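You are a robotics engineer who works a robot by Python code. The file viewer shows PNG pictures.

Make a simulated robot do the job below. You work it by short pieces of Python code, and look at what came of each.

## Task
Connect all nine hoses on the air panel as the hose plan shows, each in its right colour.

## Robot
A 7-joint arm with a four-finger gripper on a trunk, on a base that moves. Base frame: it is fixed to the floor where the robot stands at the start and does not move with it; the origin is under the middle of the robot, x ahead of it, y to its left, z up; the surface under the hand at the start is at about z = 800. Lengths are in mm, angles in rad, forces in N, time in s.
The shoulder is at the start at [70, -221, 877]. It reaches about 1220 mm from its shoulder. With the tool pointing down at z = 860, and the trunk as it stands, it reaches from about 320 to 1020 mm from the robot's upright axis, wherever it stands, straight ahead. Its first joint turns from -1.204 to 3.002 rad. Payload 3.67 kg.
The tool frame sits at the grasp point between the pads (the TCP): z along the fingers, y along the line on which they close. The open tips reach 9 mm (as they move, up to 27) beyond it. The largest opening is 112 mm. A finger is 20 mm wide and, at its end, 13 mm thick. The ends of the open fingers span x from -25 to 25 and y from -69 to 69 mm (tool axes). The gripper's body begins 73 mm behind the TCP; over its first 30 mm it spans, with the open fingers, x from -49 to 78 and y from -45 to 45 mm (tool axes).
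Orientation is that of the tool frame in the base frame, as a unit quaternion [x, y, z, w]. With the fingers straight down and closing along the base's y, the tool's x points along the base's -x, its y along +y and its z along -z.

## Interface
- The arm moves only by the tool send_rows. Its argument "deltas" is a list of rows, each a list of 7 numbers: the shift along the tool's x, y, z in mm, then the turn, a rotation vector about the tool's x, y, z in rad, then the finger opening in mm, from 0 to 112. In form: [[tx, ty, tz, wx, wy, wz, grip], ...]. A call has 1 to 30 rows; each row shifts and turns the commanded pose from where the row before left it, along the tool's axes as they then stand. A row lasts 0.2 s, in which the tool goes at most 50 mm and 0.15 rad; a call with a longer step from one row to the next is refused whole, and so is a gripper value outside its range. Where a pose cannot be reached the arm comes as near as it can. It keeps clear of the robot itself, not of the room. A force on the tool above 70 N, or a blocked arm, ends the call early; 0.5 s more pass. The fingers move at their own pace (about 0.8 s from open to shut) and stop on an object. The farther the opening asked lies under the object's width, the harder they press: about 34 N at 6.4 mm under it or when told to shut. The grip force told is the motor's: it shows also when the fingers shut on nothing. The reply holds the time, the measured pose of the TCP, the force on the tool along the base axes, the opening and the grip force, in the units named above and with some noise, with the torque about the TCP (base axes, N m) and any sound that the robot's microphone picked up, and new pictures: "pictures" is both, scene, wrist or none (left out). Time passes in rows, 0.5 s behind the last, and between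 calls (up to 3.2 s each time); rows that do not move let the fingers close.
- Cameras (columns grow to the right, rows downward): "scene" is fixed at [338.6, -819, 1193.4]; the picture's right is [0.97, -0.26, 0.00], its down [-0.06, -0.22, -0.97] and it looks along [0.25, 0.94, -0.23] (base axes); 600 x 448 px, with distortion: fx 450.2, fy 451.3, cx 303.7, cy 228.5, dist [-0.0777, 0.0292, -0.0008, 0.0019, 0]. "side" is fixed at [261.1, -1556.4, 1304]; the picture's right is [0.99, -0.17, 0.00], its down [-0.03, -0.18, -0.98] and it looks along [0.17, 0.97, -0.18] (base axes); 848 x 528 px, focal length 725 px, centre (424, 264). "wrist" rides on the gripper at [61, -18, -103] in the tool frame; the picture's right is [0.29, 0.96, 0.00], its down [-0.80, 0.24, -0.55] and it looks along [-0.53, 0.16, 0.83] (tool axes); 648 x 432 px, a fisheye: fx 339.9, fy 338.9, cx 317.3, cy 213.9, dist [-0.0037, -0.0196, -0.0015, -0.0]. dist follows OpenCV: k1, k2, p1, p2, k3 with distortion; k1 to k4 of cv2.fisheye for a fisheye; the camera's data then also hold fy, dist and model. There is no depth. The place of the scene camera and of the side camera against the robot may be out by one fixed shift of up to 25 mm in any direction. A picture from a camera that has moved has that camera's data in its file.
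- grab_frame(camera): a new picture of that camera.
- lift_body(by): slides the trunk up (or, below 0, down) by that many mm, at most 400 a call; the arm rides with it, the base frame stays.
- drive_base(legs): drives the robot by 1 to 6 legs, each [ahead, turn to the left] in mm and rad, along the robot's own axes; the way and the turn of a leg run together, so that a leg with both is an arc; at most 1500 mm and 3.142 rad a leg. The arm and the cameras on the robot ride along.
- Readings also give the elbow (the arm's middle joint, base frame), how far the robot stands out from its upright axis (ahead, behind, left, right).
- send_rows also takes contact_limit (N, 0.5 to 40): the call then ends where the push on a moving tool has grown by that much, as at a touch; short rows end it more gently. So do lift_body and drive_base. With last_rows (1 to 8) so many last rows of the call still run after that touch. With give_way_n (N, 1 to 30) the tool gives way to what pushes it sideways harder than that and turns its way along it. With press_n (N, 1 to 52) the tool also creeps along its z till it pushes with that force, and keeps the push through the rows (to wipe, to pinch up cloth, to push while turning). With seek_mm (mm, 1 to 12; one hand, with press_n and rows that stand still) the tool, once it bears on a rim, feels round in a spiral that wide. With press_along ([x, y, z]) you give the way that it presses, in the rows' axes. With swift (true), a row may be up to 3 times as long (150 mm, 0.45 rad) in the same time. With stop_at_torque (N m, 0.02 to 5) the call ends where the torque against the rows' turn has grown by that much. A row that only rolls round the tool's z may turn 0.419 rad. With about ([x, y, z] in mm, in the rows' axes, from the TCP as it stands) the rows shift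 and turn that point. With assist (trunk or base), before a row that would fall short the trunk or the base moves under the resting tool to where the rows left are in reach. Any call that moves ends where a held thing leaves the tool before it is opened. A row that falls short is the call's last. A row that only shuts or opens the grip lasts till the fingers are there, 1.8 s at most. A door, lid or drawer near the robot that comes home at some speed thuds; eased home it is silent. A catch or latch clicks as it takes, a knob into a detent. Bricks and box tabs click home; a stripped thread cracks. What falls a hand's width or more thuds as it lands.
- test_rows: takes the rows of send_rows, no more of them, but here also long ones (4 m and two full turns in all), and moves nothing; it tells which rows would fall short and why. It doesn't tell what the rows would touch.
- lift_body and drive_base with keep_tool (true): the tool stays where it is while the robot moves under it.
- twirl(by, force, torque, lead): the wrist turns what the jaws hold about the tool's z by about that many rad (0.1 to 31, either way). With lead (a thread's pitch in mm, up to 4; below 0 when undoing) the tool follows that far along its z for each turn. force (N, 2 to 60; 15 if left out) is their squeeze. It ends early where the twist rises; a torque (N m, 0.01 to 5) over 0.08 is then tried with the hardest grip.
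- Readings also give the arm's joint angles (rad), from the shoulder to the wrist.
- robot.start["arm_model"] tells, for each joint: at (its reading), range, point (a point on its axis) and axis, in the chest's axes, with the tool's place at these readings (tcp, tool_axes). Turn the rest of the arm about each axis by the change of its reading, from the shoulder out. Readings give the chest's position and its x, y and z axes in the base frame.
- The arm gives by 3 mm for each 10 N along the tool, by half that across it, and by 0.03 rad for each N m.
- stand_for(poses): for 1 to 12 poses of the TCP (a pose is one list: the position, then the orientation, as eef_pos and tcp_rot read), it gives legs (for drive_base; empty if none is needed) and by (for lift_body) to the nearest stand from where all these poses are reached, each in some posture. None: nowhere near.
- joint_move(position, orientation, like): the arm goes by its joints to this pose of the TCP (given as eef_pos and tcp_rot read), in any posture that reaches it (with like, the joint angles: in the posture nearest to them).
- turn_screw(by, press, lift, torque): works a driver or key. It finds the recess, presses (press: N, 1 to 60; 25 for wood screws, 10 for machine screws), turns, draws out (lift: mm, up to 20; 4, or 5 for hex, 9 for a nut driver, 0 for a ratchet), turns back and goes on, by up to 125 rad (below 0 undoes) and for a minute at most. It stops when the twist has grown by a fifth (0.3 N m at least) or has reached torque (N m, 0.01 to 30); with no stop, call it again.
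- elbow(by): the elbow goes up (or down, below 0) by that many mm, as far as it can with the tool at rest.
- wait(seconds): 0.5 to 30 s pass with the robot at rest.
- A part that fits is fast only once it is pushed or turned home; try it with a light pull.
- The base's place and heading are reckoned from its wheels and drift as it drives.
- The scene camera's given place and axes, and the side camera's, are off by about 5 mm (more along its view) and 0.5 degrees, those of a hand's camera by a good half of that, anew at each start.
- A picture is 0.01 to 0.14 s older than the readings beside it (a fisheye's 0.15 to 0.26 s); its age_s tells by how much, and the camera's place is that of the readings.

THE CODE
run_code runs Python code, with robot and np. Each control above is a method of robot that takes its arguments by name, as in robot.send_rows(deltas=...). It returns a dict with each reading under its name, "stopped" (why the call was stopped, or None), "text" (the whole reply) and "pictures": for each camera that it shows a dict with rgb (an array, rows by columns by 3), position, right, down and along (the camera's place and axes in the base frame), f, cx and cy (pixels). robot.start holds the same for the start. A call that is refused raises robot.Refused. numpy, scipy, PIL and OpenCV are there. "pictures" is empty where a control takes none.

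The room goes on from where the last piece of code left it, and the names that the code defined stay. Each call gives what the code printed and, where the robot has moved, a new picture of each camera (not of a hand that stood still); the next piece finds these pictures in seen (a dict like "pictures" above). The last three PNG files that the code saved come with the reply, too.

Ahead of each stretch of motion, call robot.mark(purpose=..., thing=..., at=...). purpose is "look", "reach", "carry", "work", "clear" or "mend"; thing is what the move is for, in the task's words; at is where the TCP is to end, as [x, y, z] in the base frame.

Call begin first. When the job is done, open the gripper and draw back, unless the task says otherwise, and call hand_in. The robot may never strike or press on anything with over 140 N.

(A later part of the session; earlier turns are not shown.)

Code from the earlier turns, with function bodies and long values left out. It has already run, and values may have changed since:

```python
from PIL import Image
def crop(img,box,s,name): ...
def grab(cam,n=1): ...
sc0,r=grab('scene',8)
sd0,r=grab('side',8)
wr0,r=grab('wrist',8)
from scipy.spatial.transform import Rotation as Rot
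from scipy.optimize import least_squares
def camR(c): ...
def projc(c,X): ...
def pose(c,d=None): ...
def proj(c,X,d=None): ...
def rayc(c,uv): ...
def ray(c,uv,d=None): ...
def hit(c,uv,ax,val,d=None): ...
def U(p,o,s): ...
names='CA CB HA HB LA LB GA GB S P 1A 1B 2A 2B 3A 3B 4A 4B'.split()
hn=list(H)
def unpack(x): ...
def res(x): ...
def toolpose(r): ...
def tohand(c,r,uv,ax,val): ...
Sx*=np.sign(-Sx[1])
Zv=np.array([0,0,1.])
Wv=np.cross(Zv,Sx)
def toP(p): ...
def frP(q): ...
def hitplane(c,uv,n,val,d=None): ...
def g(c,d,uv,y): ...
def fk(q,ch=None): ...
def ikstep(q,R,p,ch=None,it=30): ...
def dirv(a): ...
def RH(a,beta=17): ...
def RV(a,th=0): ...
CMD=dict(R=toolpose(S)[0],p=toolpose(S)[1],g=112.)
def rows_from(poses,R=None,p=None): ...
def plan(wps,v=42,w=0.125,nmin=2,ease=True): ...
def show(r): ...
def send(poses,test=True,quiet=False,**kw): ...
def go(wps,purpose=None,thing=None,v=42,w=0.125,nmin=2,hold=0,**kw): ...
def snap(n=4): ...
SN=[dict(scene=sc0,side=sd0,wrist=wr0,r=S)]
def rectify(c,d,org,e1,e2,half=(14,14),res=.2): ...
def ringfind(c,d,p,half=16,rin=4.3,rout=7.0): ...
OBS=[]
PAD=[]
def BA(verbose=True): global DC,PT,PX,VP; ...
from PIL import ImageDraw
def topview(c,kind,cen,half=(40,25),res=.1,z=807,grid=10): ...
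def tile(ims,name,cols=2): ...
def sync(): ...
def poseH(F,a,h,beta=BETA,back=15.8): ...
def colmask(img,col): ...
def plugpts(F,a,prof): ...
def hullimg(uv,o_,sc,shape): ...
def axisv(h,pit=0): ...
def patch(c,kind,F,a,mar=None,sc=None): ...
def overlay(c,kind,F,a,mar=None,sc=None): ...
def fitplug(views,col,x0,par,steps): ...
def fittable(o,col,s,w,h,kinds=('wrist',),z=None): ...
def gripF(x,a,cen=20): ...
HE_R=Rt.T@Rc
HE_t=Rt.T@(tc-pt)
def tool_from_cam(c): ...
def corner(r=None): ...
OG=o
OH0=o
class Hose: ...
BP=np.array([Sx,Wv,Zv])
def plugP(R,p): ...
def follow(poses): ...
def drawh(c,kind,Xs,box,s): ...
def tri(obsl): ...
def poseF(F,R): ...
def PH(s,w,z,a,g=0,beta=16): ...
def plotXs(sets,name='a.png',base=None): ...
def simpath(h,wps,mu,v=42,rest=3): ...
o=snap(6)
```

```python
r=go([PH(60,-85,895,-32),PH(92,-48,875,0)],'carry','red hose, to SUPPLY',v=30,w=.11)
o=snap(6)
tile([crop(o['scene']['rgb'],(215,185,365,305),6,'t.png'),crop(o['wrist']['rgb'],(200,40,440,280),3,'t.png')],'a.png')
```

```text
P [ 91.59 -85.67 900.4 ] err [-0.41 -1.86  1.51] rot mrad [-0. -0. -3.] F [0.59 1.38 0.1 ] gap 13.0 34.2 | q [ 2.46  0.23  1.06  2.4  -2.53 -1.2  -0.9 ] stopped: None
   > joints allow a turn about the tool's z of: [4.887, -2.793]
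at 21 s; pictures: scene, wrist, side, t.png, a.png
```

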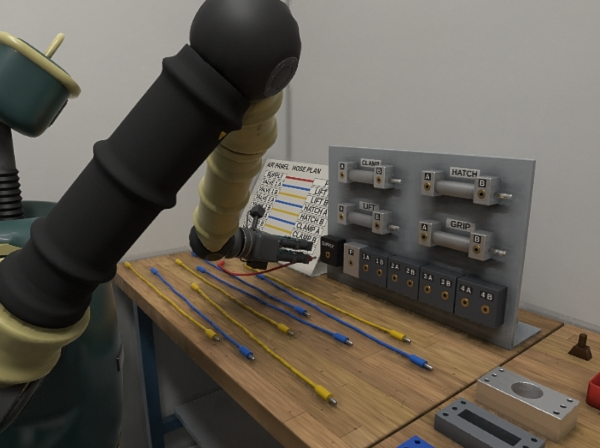

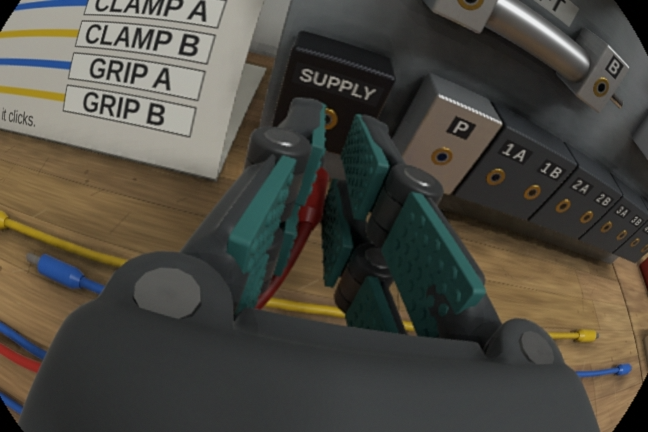

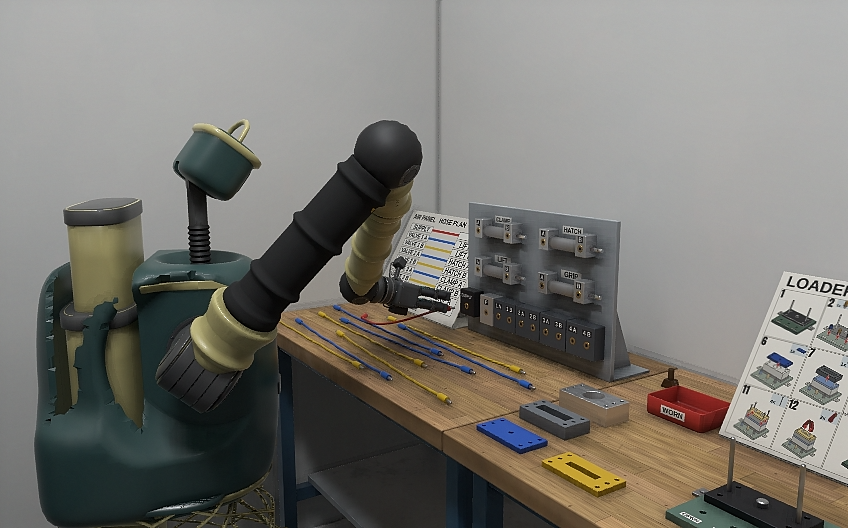

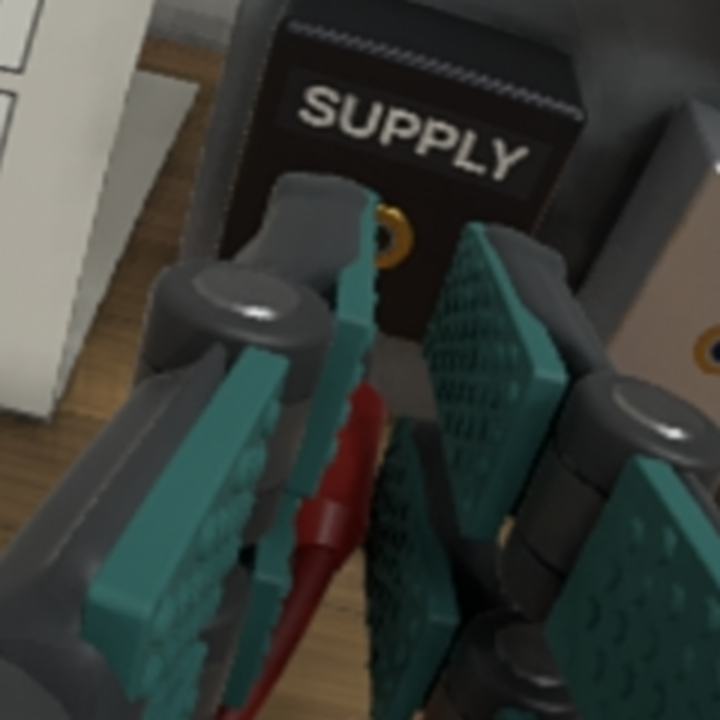

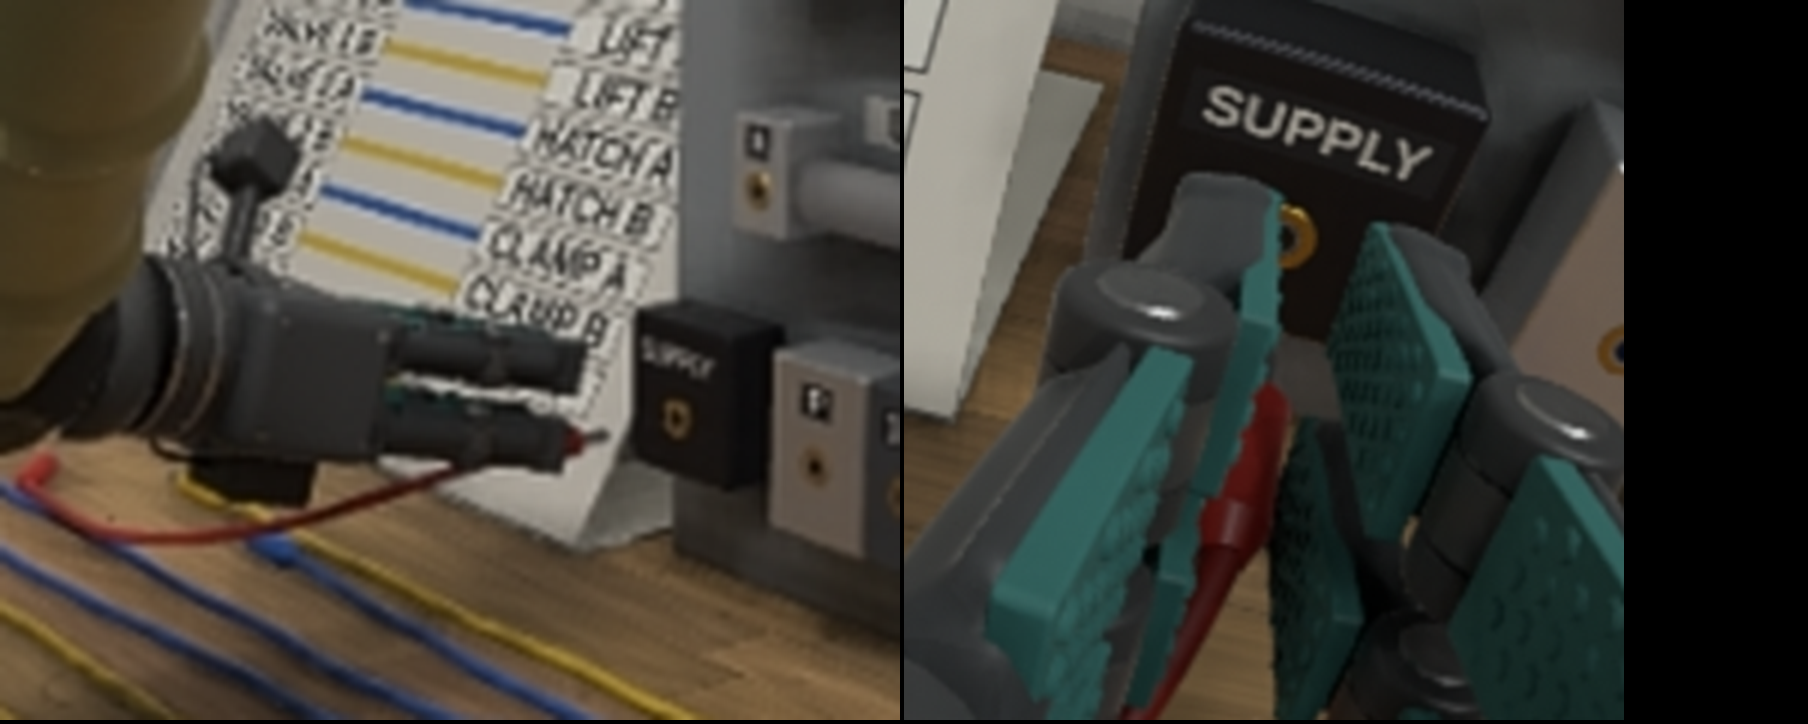

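```python
def rings(c,thr=.6,maxoff=5,half=14):
    out={}; R,t=pose(c,DC['wrist'])
    for n in names:
        X=(PT[n]-t)@R
        if X[2]<10: continue
        uv=proj(c,PT[n],DC['wrist'])[0]; v=PT[n]-t; dist=np.linalg.norm(v)
        if not(12<uv[0]<636 and 12<uv[1]<420) or (v@Wv)/dist<.28 or dist>330: continue
        uv,sc_,off,vis=ringfind(c,DC['wrist'],PT[n],half,4.4,7.4)
        if sc_>thr and np.hypot(*off)<maxoff: out[n]=(uv,sc_,off,vis,dist)
    return out
T_=[]
for i,o_ in enumerate(SN[1:]):
    rg=rings(o_['wrist']); print(i+1,{n:(round(v[1],2),np.round(v[2],1).tolist(),int(v[4])) for n,v in rg.items()})
    for n,v in rg.items():
        I=Image.fromarray(v[3]); ImageDraw.Draw(I).text((2,2),f'{i+1} {n}'); T_.append(I)
tile(T_,'a.png',10)
```

```text
1 {'2A': (0.88, [-0.4, 0.0], 147), '2B': (0.88, [-0.4, 0.0], 151), '3A': (0.76, [-0.4, 0.2], 165), '3B': (0.82, [-0.4, 0.4], 187), '4A': (0.75, [-1.0, 0.6], 215), '4B': (0.66, [-1.0, 0.8], 246)}
2 {'3A': (0.82, [-0.0, -1.2], 85), '3B': (0.83, [0.2, -0.8], 110)}
3 {'3A': (0.92, [2.4, -1.4], 69), '3B': (0.87, [2.6, -1.4], 98)}
4 {'3A': (0.95, [3.0, -1.0], 66), '3B': (0.86, [3.4, -0.8], 97)}
5 {'3A': (0.88, [2.6, -1.0], 67), '3B': (0.86, [3.0, -0.8], 97)}
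6 {'GA': (0.97, [3.0, -1.2], 194), 'GB': (0.9, [3.6, -0.8], 242), '3B': (0.61, [3.8, -1.4], 288), '4A': (0.64, [3.4, -1.2], 305)}
7 {'LA': (0.7, [-2.0, 1.4], 274)}
8 {'LA': (0.7, [-2.0, 1.4], 274)}
9 {'LB': (0.95, [3.6, 0.0], 243), 'P': (0.9, [3.8, 0.2], 224), '1A': (0.92, [3.8, 0.0], 249), '1B': (0.82, [3.4, 0.0], 274), '2A': (0.75, [3.6, 0.0], 304)}
at 21 s; pictures: a.png
```

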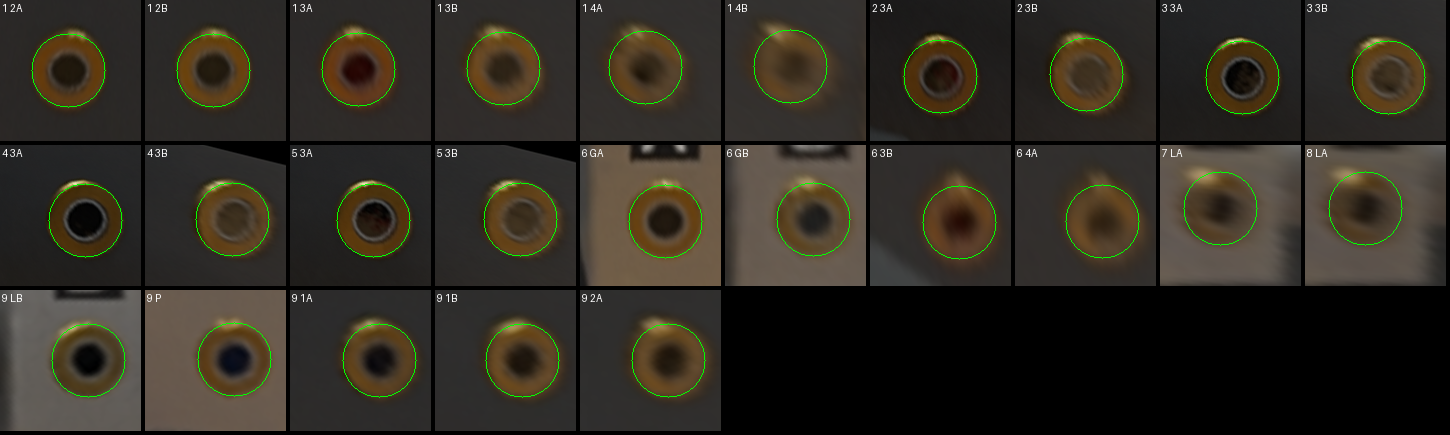

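```python
def addview(o_,skip=()):
    c=o_['wrist']
    for n,v in rings(c,.7,6).items():
        if n not in skip and not any(x[0] is c and x[2]==n for x in OBS): OBS.append((c,'wrist',n,v[0],max(.35,.25*340/v[4])))
for i in (2,3,4,6,9): addview(SN[i])
def vd(c,v): return np.r_[camR(c).T@(BP.T@v[:3]),camR(c).T@(BP.T@v[3:])]
VSIG=np.array([2,2,.6,.002,.002,.003])
def BA(verbose=True):
    global DC,PT,PX,VP
    grp={}
    for c,k,n,uv,sg in OBS: grp.setdefault(id(c),[c,k,[],[],[]]); g_=grp[id(c)]; g_[2].append(n); g_[3].append(uv); g_[4].append(sg)
    G=list(grp.values()); wv=[g_ for g_ in G if g_[1]=='wrist']
    def unp(x):
        dc=dict(scene=x[0:6],side=x[6:12],wrist=x[12:18]); ex=x[18:26]; Q=frP(x[26:80].reshape(18,3)); P_=dict(zip(names,Q))
        P_.update(zip(hn,frP(np.c_[x[80:116].reshape(18,2),np.full(18,ex[0])])))
        return dc,ex,P_,x[116:].reshape(-1,6)
    PC=[]
    for c,rd,xs,ys,z,oi,uv in PAD: PC.append((xs,ys,z,oi,uv[0],uv[1]))
    PC=np.array(PC); ch=dict(wr0); ch.update(position=HE_t,right=HE_R[:,0],down=HE_R[:,1],along=HE_R[:,2])
    def res(x):
        dc,ex,P_,vp=unp(x); r=[]; j=0
        for c,k,ns,uvs,sg in G:
            d=dc[k]
            if k=='wrist': d=d+vd(c,vp[j]); j+=1
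            r.append(((proj(c,np.array([P_[n] for n in ns]),d)-np.array(uvs))/np.array(sg)[:,None]).ravel())
        xs,ys,z,oi=PC[:,:4].T
        X=np.c_[xs+np.sign(xs)*np.where(abs(xs)>10,ex[6],-ex[6]),ys+np.sign(ys)*ex[4],np.where(oi==0,ex[1],ex[2])-z*ex[3]]
        r.append(((proj(ch,X,dc['wrist'])-PC[:,4:])/1.2).ravel())
        s0=camR(sc0)@dc['scene'][:3]; s1=camR(sd0)@dc['side'][:3]
        r+=[(s0+s1)/2/12,(s0-s1)/7,dc['wrist'][:3]/3,dc['scene'][3:]/.008,dc['side'][3:]/.008,dc['wrist'][3:]/.005,(vp/VSIG).ravel(),[(ex[1]-9)/.7,ex[4]/.7,ex[6]/.5]]
        Q=x[26:80].reshape(18,3); r.append((Q[:,1]-ex[5]-ex[7]*(Q[:,0]-300)/100)/.1)
        for idx in ([0,1,2,3],[4,5,6,7],list(range(8,18))): r.append((Q[idx,2]-Q[idx,2].mean())/.1)
        r.append((Q[:4,0]-Q[4:8,0])/.2)
        return np.concatenate(r)
    x0=np.r_[DC['scene'],DC['side'],DC['wrist'],PX,np.array([toP(PT[n]) for n in names]).ravel(),np.array([toP(PT[n])[:2] for n in hn]).ravel(),np.zeros(6*len(wv))]
    sol=least_squares(res,x0,loss='soft_l1',f_scale=2,x_scale='jac'); DC,PX,PT,VP=unp(sol.x)
    if verbose:
        print('cost',sol.cost,len(sol.fun)-len(x0))
        for k in DC: print(k,DC[k][:3],DC[k][3:]*1000)
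        print('sleeve z, tip112, tip32, padlen, dy, w0, dx, slope',PX); print(np.c_[VP[:,:3],VP[:,3:]*1000].round(1))
        print('; '.join(n+str(np.round(toP(PT[n]),1)) for n in names))
    return sol
sol=BA()
```

```text
cost 43.395916681036844 213
scene [ 0.38  5.35 12.08] [-2.78 -0.94  0.15]
side [ 0.93  6.13 10.25] [ 1.4  -3.57  2.26]
wrist [-2.31  3.83  0.64] [2.85 0.28 0.29]
sleeve z, tip112, tip32, padlen, dy, w0, dx, slope [806.78   9.38  27.5   46.22   1.7    2.15  -0.46   0.17]
[[-0.6  0.1  0.   0.1 -0.   2. ]
 [ 1.8 -0.6 -0.1 -0.3  0.4 -1.5]
 [ 2.1 -0.2 -0.  -0.   0.  -0.4]
 [-0.  -0.1  0.4  0.1 -0.4 -0.2]
 [-0.5 -0.1 -0.1 -0.   0.1 -0.1]
 [-0.8  0.4  0.   0.1  0.3 -0.3]
 [-1.5  0.4 -0.2 -0.1  0.2  1. ]]
CA[ 139.     1.9 1069.4]; CB[ 249.2    2.1 1069.3]; HA[ 369.4    2.3 1069.4]; HB[ 479.6    2.5 1069.3]; LA[138.9   1.9 974.3]; LB[249.2   2.1 974.3]; GA[369.4   2.3 974.3]; GB[479.6   2.5 974.3]; S[ 93.2   1.8 874.2]; P[173.6   1.9 874.3]; 1A[220.6   2.  874.2]; 1B[260.8   2.1 874.3]; 2A[303.    2.2 874.3]; 2B[343.1   2.2 874.2]; 3A[385.2   2.3 874.2]; 3B[425.2   2.4 874.3]; 4A[467.7   2.4 874.3]; 4B[507.6   2.5 874.3]
at 21 s; pictures: none, as the robot has not moved
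```

```python
TAB=800.2
def locate(o,thr=.7,skip=(),verbose=True):
    c=o['wrist']; rg={n:v for n,v in rings(c,thr,6.5,16).items() if n not in skip}
    ns=list(rg); uv=np.array([rg[n][0] for n in ns]); sg=np.array([max(.35,.25*340/rg[n][4]) for n in ns])
    def res(v):
        r=[v/VSIG]
        if ns: r.append(((proj(c,np.array([PT[n] for n in ns]),DC['wrist']+vd(c,v))-uv)/sg[:,None]).ravel())
        return np.concatenate(r)
    sol=least_squares(res,np.zeros(6),loss='soft_l1',f_scale=2,x_scale=VSIG); v=sol.x
    R,p=tool_from_cam(c); Q=Rot.from_rotvec(BP.T@v[3:]).as_matrix(); t=np.array(c['position'])
    if verbose: print('locate',ns,'off',v[:3],v[3:]*1000,'cost',round(sol.cost,1))
    o['v']=v; o['pose']=(Q@R,t+BP.T@v[:3]+Q@(p-t)); return o['pose']
def handcam(c):
    ch=dict(c); ch.update(position=HE_t,right=HE_R[:,0],down=HE_R[:,1],along=HE_R[:,2]); return ch
def ahand(pit,yaw=0):
    p_,y_=np.radians([pit,yaw]); return np.array([np.sin(p_)*np.cos(y_),np.sin(y_),np.cos(p_)*np.cos(y_)])
x,ims=fittable(OG,'R',461,-48.5,-94)
R,p=tool_from_cam(OG['wrist']); Fw=frP([x[0],x[1],TAB+6.5]); print(R.T@(Fw-p))
R2,p2=tool_from_cam(OH0['wrist']); Fh=R2.T@(Fw-p2); Fh[1]=0; ah=R2.T@dirv(-88); print(Fh,np.degrees(np.arctan2(ah[0],ah[2])))
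HAND=dict(F=Fh,a=ahand(16))
ims=[overlay(handcam(o_['wrist']),'wrist',HAND['F'],HAND['a']) for o_ in (OH0,SN[6],o)]
R,p=locate(o); F,a=p+R@HAND['F'],R@HAND['a']; print('plug',toP(F),BP@a,'port',toP(PT['S']))
ims+=[overlay(o[k],k,F,a,16,10) for k in ('scene','side')]
tile(ims,'a.png',3)
```

```text
plug [461.58 -47.21 -94.98]
[-12.97   1.43  40.71]
[-13.67   0.    40.9 ] 15.914580506735996
locate ['LB', 'P', '1A', '1B', '2A'] off [-1.55  0.37 -0.15] [-0.05  0.17  0.88] cost 0.6
plug [ 90.92 -49.9  874.59] [ 0.  1. -0.] port [ 93.24   1.79 874.24]
at 21 s; pictures: a.png
```

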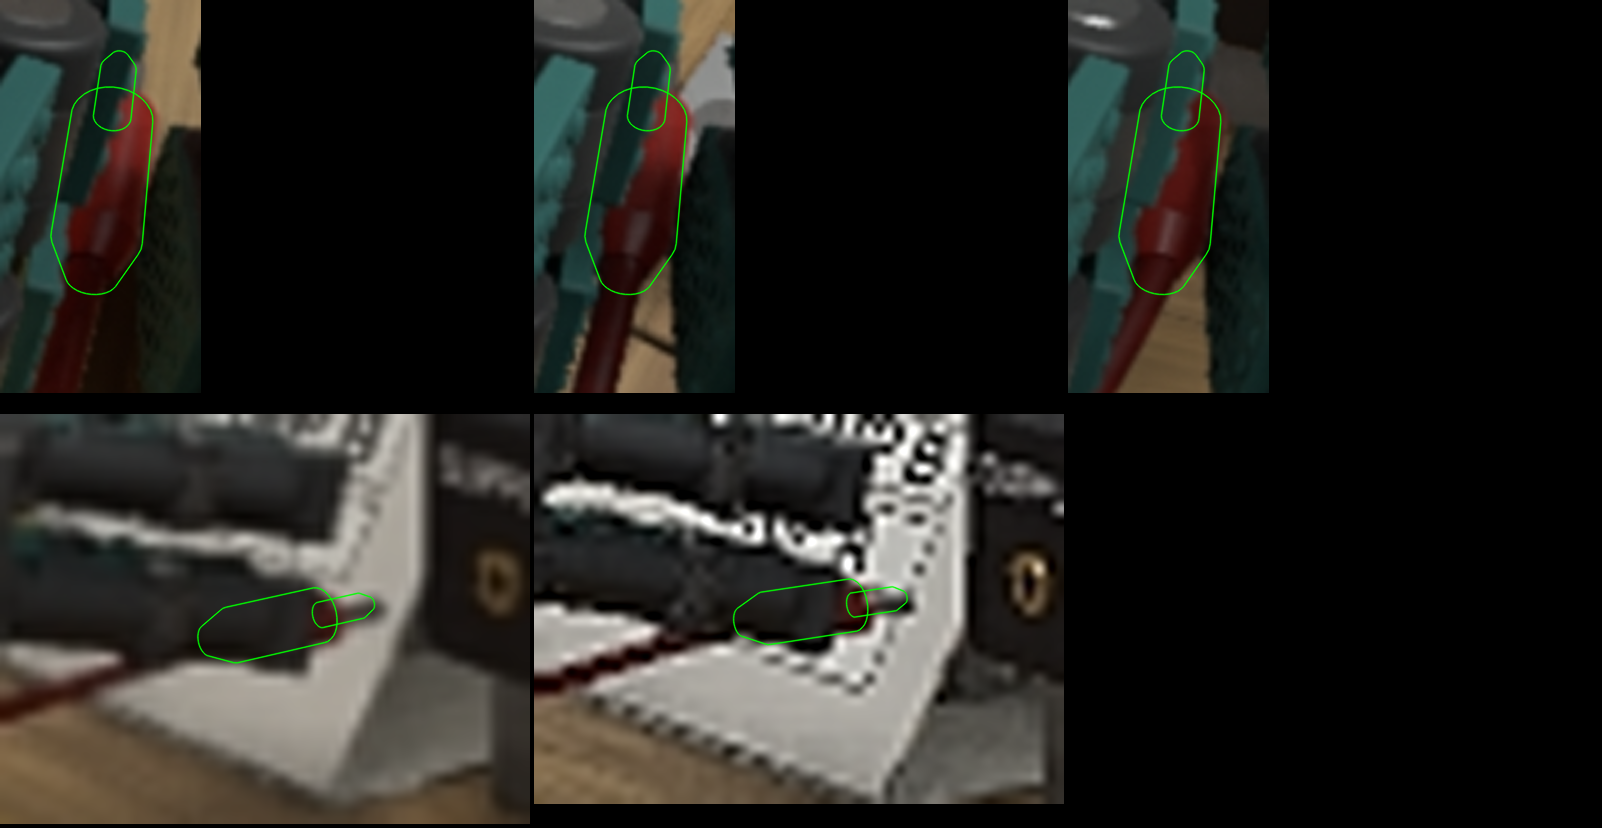

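```python
up=np.array([np.cos(np.radians(16)),0,-np.sin(np.radians(16))])
HAND['F']=HAND['F']-1.0*up+.3*HAND['a']
def aim(o,port,w,Rd=None,dz=0,ds=0):
    """commanded pose that brings the plug's front to distance w before the port"""
    R,p=o['pose']; Rd=R if Rd is None else Rd
    pd=PT[port]+Wv*w+Zv*dz+Sx*ds-Rd@HAND['F']
    return CMD['R']@(R.T@Rd), CMD['p']+CMD['R']@(R.T@(pd-p))
def report(o,port,name='a.png'):
    R,p=o['pose']; F,a=p+R@HAND['F'],R@HAND['a']; print('plug-port',toP(F)-toP(PT[port]),'axis deg',np.degrees(BP@a)[[0,2]])
    tile([overlay(handcam(o['wrist']),'wrist',HAND['F'],HAND['a'],30,5)]+[overlay(o[k],k,F,a,14,12) for k in ('scene','side')],name,3)
R,p=aim(o,'S',-19,RH(0)); r=go([(R,p,0)],'carry','red hose, to SUPPLY',v=20,hold=1)
o=snap(6); locate(o); report(o,'S')
```

```text
P [ 94.16 -52.43 901.9 ] err [-0.18 -1.39  1.75] rot mrad [-4.  5. -3.] F [-0.97  0.52 -0.1 ] gap 13.0 33.8 | q [ 2.44  0.23  1.05  2.33 -2.53 -1.14 -0.93] stopped: None
   > joints allow a turn about the tool's z of: [5.061, -1.92]
locate ['LA', 'LB', '1A', '1B', '2A'] off [-0.83  0.83 -1.19] [-1.19  2.1   1.17] cost 2.9
plug-port [ -0.08 -18.43   0.12] axis deg [ 0.02 -1.17]
at 23 s; pictures: scene, wrist, side, a.png
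```

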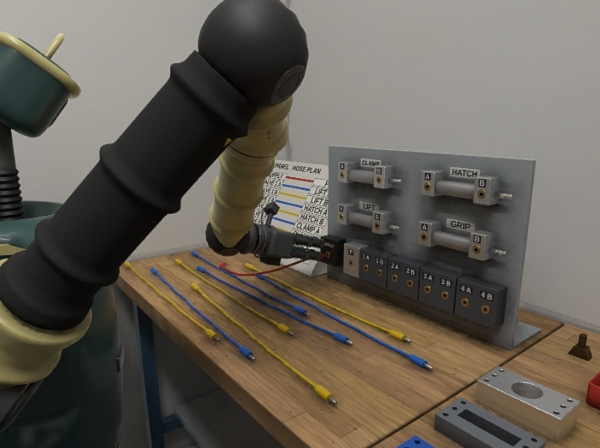

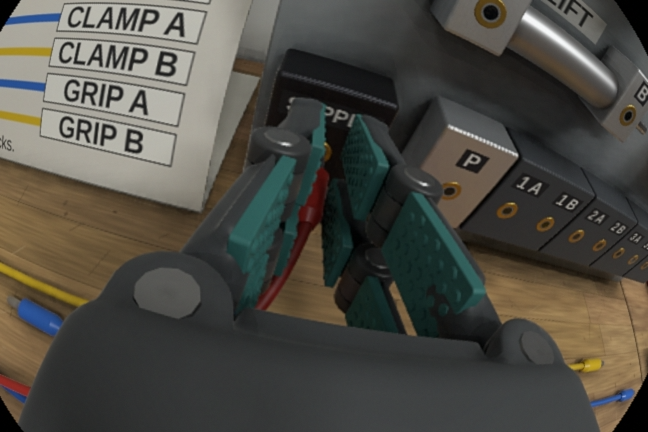

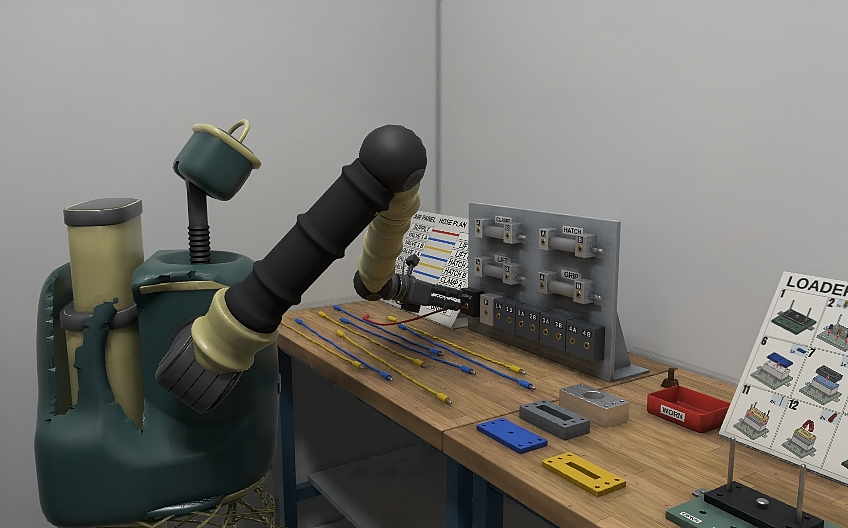

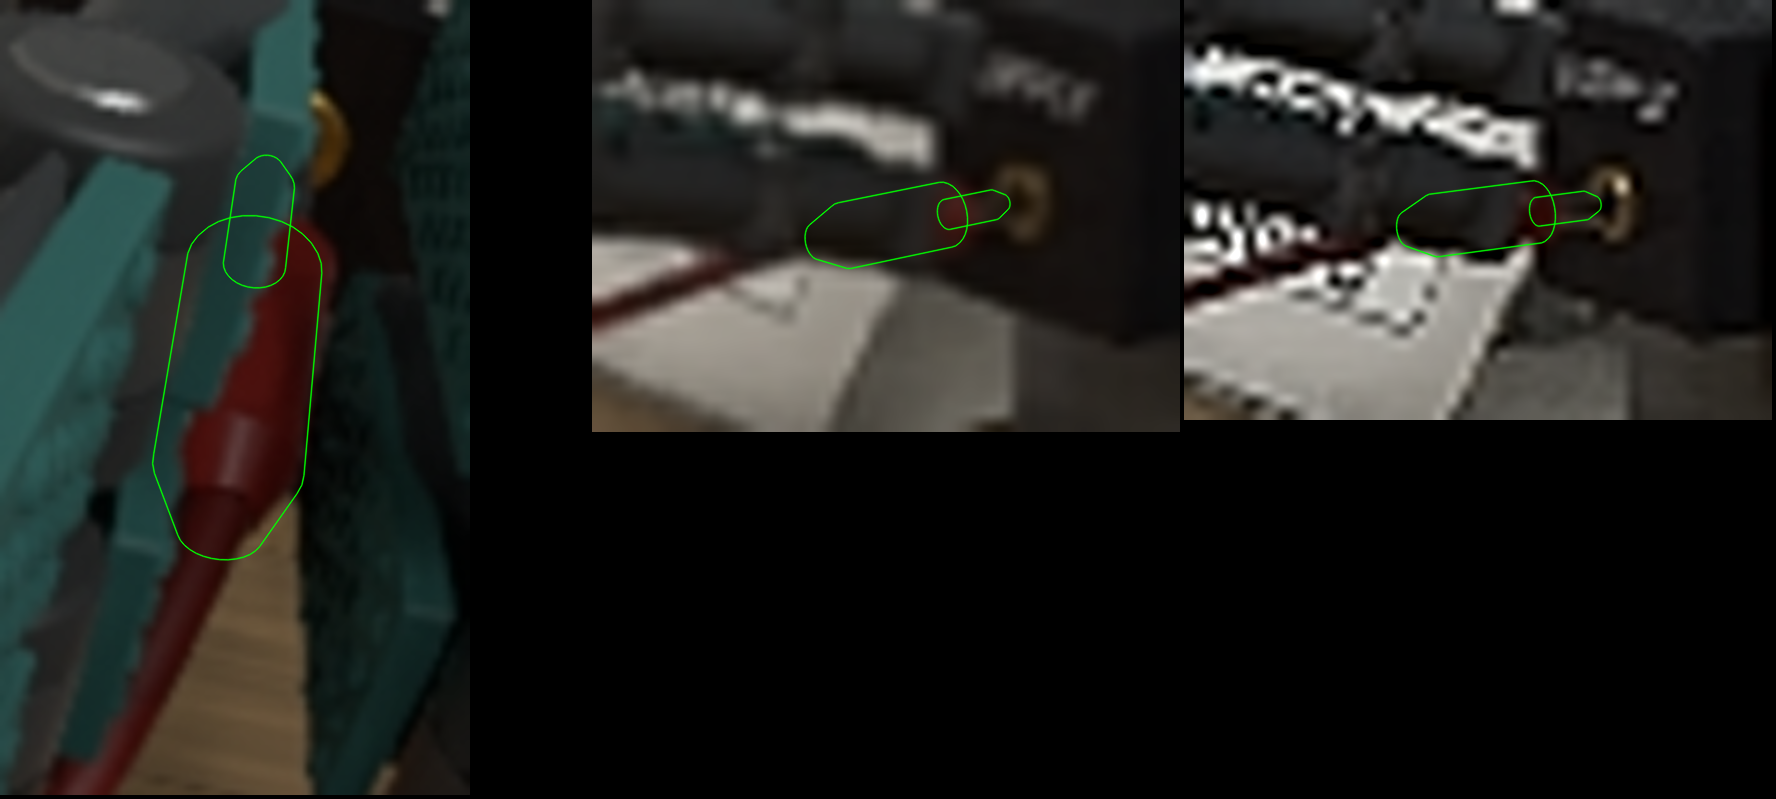

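```python
for o_ in SN:
    Ra,pa=tool_from_cam(o_['wrist']); Rb,pb=toolpose(o_['r']); print(BP@Rot.from_matrix(Ra@Rb.T).as_rotvec()*1000,BP@(pa-pb),np.degrees(BP@Rb@HAND['a'])[2].round(2))
print(HAND, BP@CMD['R']@HAND['a'])
tile([crop(o_['wrist']['rgb'],(270,130,360,280),6,'t.png') for o_ in (OH0,SN[-2],SN[-1])],'a.png',3)
```

```text
[-0.  0.  0.] [ 0. -0.  0.] -55.11
[-1.24  0.92  2.95] [-1.2   1.82 -0.54] -9.06
[-0.5   2.49  2.93] [-0.97  0.2  -0.81] 0.1
[1.42 3.65 2.25] [ 0.12 -0.95 -0.73] 0.1
[0.2  2.25 0.75] [ 0.95  0.79 -0.8 ] 0.1
[-1.55  2.6   1.15] [ 1.51  0.95 -0.63] 0.24
[-0.84  4.41  1.76] [ 0.35  0.68 -0.37] -0.3
[-1.    3.93  2.18] [-1.18  0.69 -1.78] -0.1
[-1.    3.93  2.18] [-1.18  0.69 -1.78] -0.1
[-3.14 -0.28  0.09] [ 0.9  -0.08 -1.11] -0.0
[-1.06 -1.73 -0.59] [ 0.24 -0.28 -0.08] -1.04
{'F': array([-14.55,   0.  ,  41.46]), 'a': array([0.28, 0.  , 0.96])} [-0.    1.   -0.01]
at 23 s; pictures: t.png, a.png
```

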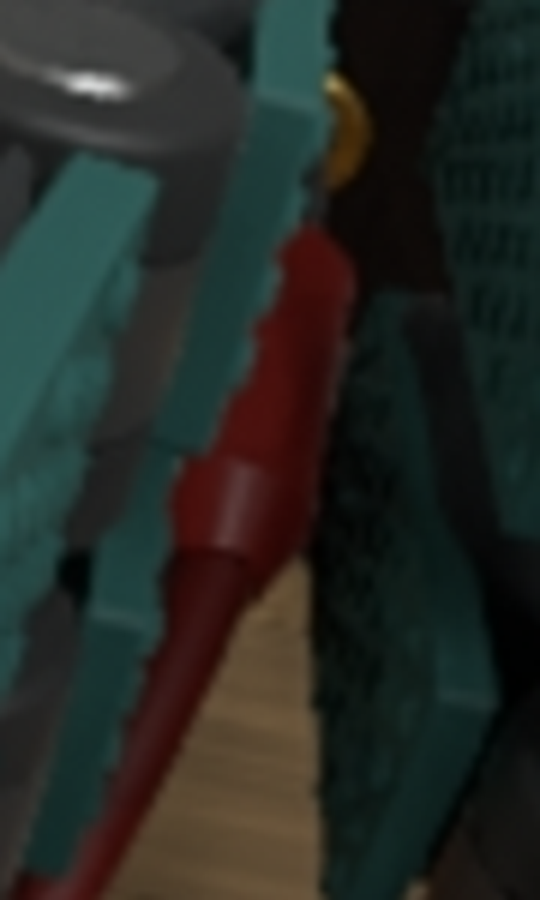

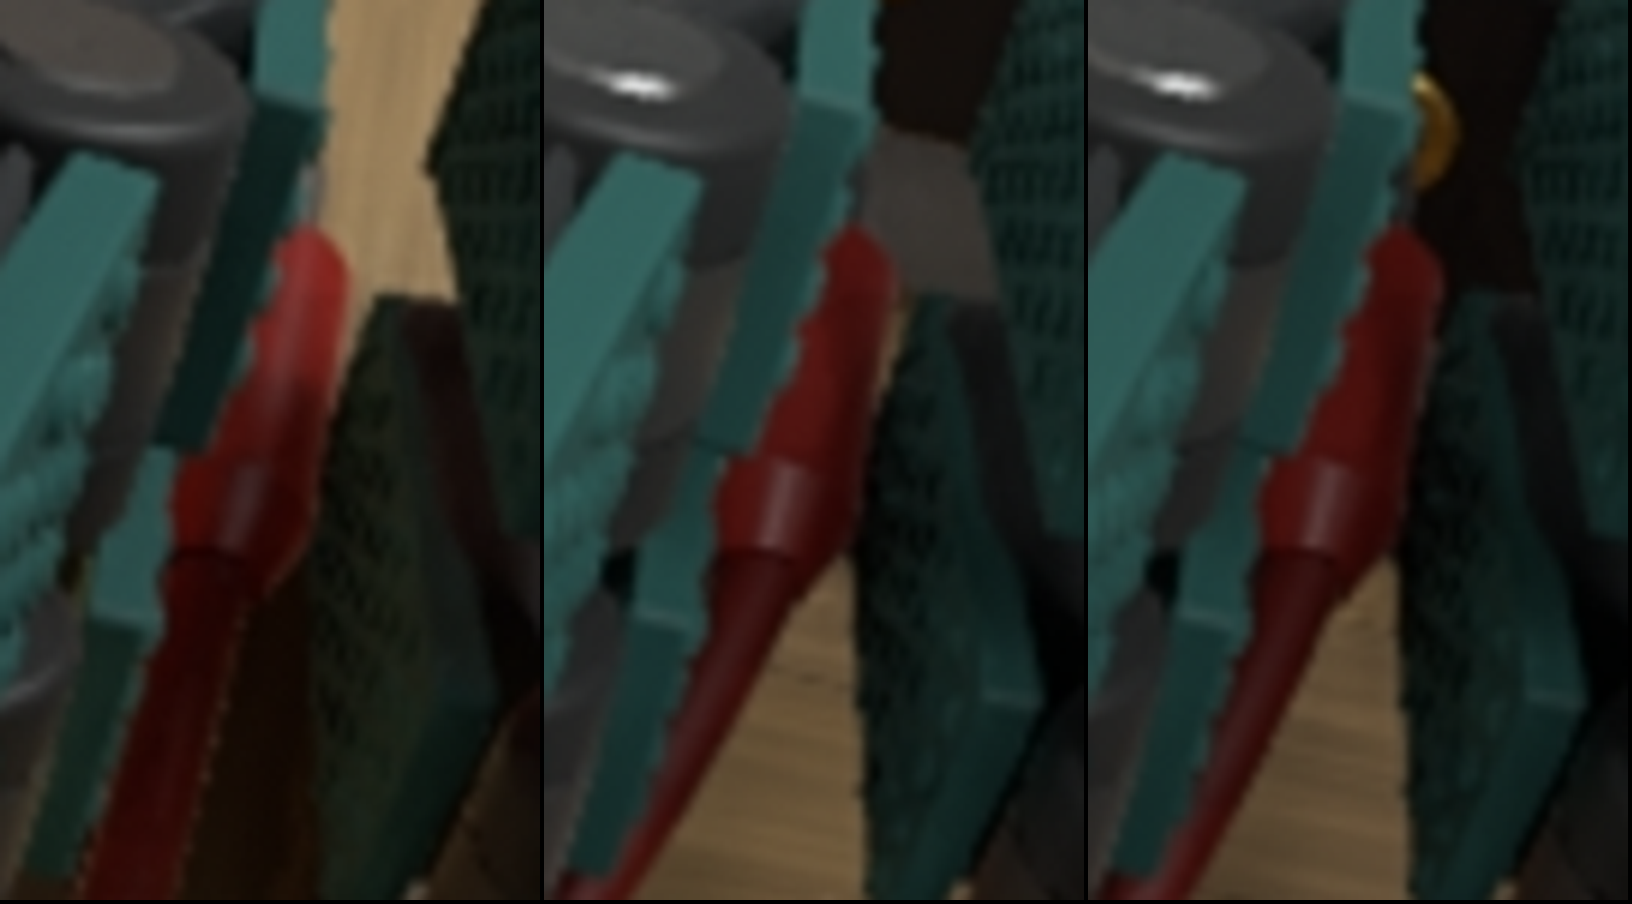

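```python
RH.__defaults__=(16,)
HAND=dict(F=np.array([-14.3,.7,41.3]),a=ahand(16,1.3))
def Rfor(R0):
    a=R0@HAND['a']; ax=np.cross(a,Wv); return Rot.from_rotvec(ax/max(np.linalg.norm(ax),1e-9)*np.arcsin(np.linalg.norm(ax))).as_matrix()@R0
Rd=Rfor(RH(0))
R,p=aim(o,'S',-17,Rd); poses=[(R,p,0)]+[(R,p+Wv*1.5*k,0) for k in range(1,8)]
robot.mark(purpose='work',thing='red hose, push stem into SUPPLY',at=list(p+Wv*17))
r=send(poses,contact_limit=8)
o=snap(6); locate(o); report(o,'S')
```

```text
P [ 94.85 -42.08 901.7 ] err [ 0.44 -2.53  2.68] rot mrad [-4.  4. -2.] F [-1.04 -3.47 -1.1 ] gap 13.0 33.1 | q [ 2.43  0.24  1.03  2.32 -2.58 -1.12 -0.94] stopped: None
   > joints allow a turn about the tool's z of: [5.061, -1.745]
locate ['LA', 'P', '1A', '1B', '2A'] off [-1.01 -0.43 -0.45] [-0.26  0.53  0.76] cost 1.2
plug-port [-0.07 -9.43  0.16] axis deg [-0.28 -0.13]
at 25 s; pictures: scene, wrist, side, a.png
```

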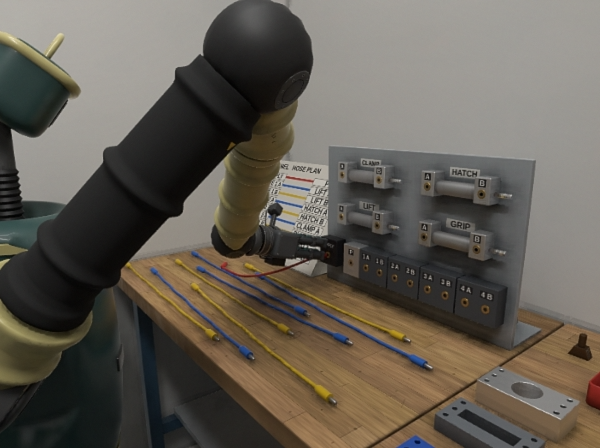

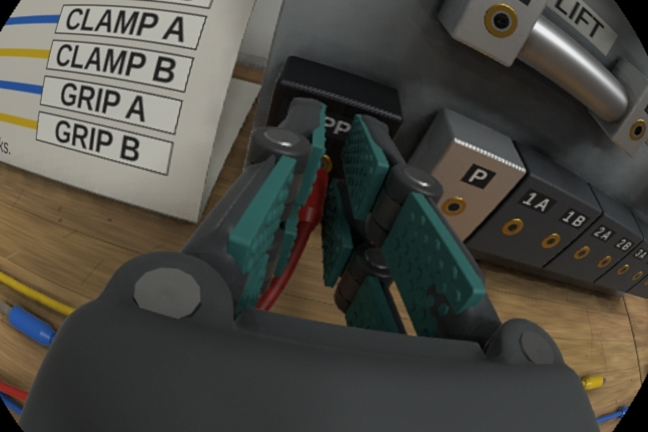

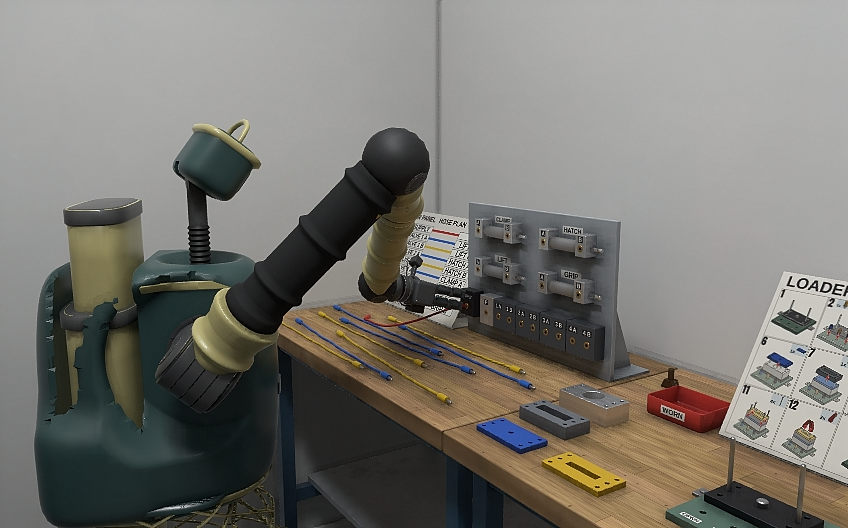

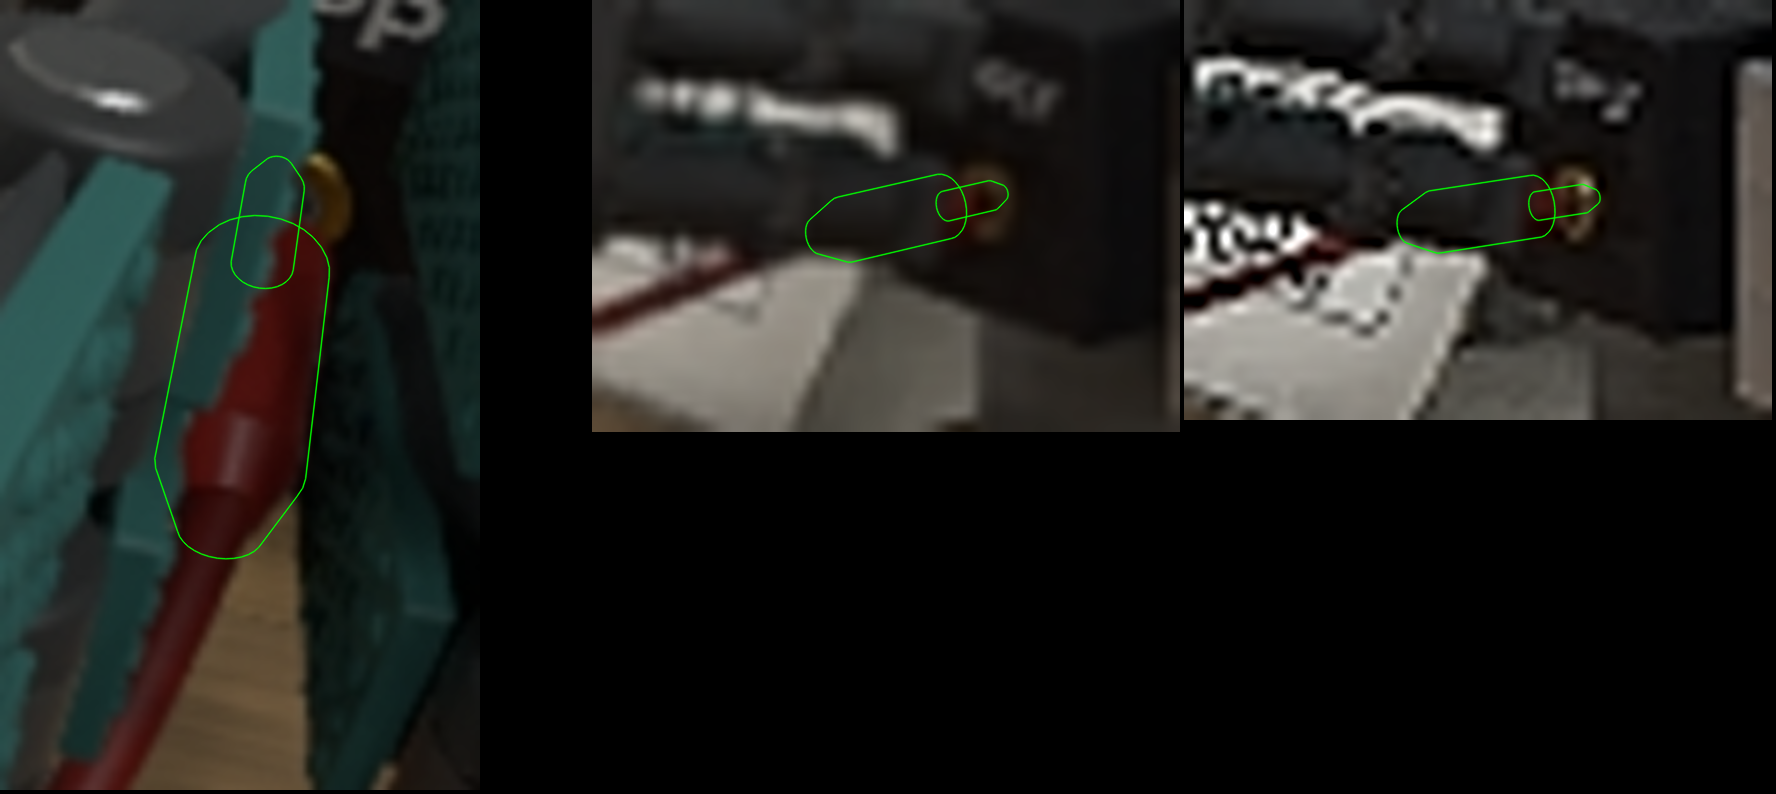

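```python
for i in range(6):
    r=send([(CMD['R'],CMD['p']+Wv*1.5*k,0) for k in (1,2)],contact_limit=25)
    c=grab('wrist',2)[0]; oo=dict(wrist=c); R,p=locate(oo,verbose=False); print('   plug-port',toP(p+R@HAND['F'])-toP(PT['S']),r['ft_torque'])
    if r['stopped'] or 'click' in r['text'] or -(np.array(r['force'])@Wv)>26: break
o=snap(6); locate(o); report(o,'S')
```

```text
P [ 93.81 -40.45 901.3 ] err [-0.6  -3.89  2.28] rot mrad [-3.  2. -4.] F [ 0.31 -5.67  0.7 ] gap 13.0 33.8 | q [ 2.43  0.23  1.03  2.31 -2.58 -1.12 -0.93] stopped: None
   > joints allow a turn about the tool's z of: [5.061, -1.745]
   plug-port [ 0.18 -7.01 -0.15] [-0.08, 0.07, -0.06]
P [ 94.27 -39.34 902.2 ] err [-0.14 -5.79  3.18] rot mrad [-6.  3. -4.] F [ 0.17 -9.09  0.  ] gap 13.0 34.3 | q [ 2.43  0.23  1.03  2.31 -2.58 -1.12 -0.94] stopped: None
   > joints allow a turn about the tool's z of: [5.061, -1.745]
   plug-port [ 0.3  -5.92 -0.24] [-0.1, 0.18, -0.03]
P [ 94.14 -36.57 899.7 ] err [-0.27 -6.02  0.68] rot mrad [-8.  3. -3.] F [  0.06 -10.12  -0.7 ] gap 13.0 33.8 | q [ 2.42  0.23  1.03  2.3  -2.58 -1.11 -0.94] stopped: None
   > joints allow a turn about the tool's z of: [5.061, -1.745]
   plug-port [-0.31 -3.11  0.26] [-0.1, 0.18, 0.0]
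P [ 94.24 -34.55 901.  ] err [-0.17 -7.    1.98] rot mrad [-8.  0. -3.] F [  0.95 -12.89  -1.3 ] gap 13.0 33.8 | q [ 2.42  0.23  1.03  2.3  -2.57 -1.11 -0.94] stopped: None
   > joints allow a turn about the tool's z of: [5.061, -1.745]
   > heard: snap
   plug-port [ 0.3  -0.59  0.01] [-0.22, 0.32, -0.04]
P [ 94.32 -34.37 901.1 ] err [-0.09 -9.81  2.08] rot mrad [-14.  -0.  -4.] F [  3.7  -20.25   1.7 ] gap 12.8 33.8 | q [ 2.43  0.23  1.03  2.29 -2.57 -1.1  -0.94] stopped: None
   > joints allow a turn about the tool's z of: [5.061, -1.745]
   plug-port [ 0.47 -0.13 -0.05] [-0.23, 0.35, -0.08]
P [ 94.58 -34.26 901.  ] err [  0.17 -12.71   1.98] rot mrad [-24.  -1.  -4.] F [  6.39 -26.71  -0.4 ] gap 12.8 33.9 | q [ 2.42  0.23  1.03  2.29 -2.55 -1.1  -0.96] stopped: None
   > joints allow a turn about the tool's z of: [5.061, -1.745]
   plug-port [ 0.64  0.1  -0.29] [-0.36, 0.61, -0.16]
locate ['LA', '1A'] off [ 0.25  0.78 -0.87] [-0.28  2.34  1.24] cost 2.4
plug-port [ 0.64  0.1  -0.29] axis deg [ 0.21 -1.02]
at 30 s; pictures: scene, wrist, side, a.png
```

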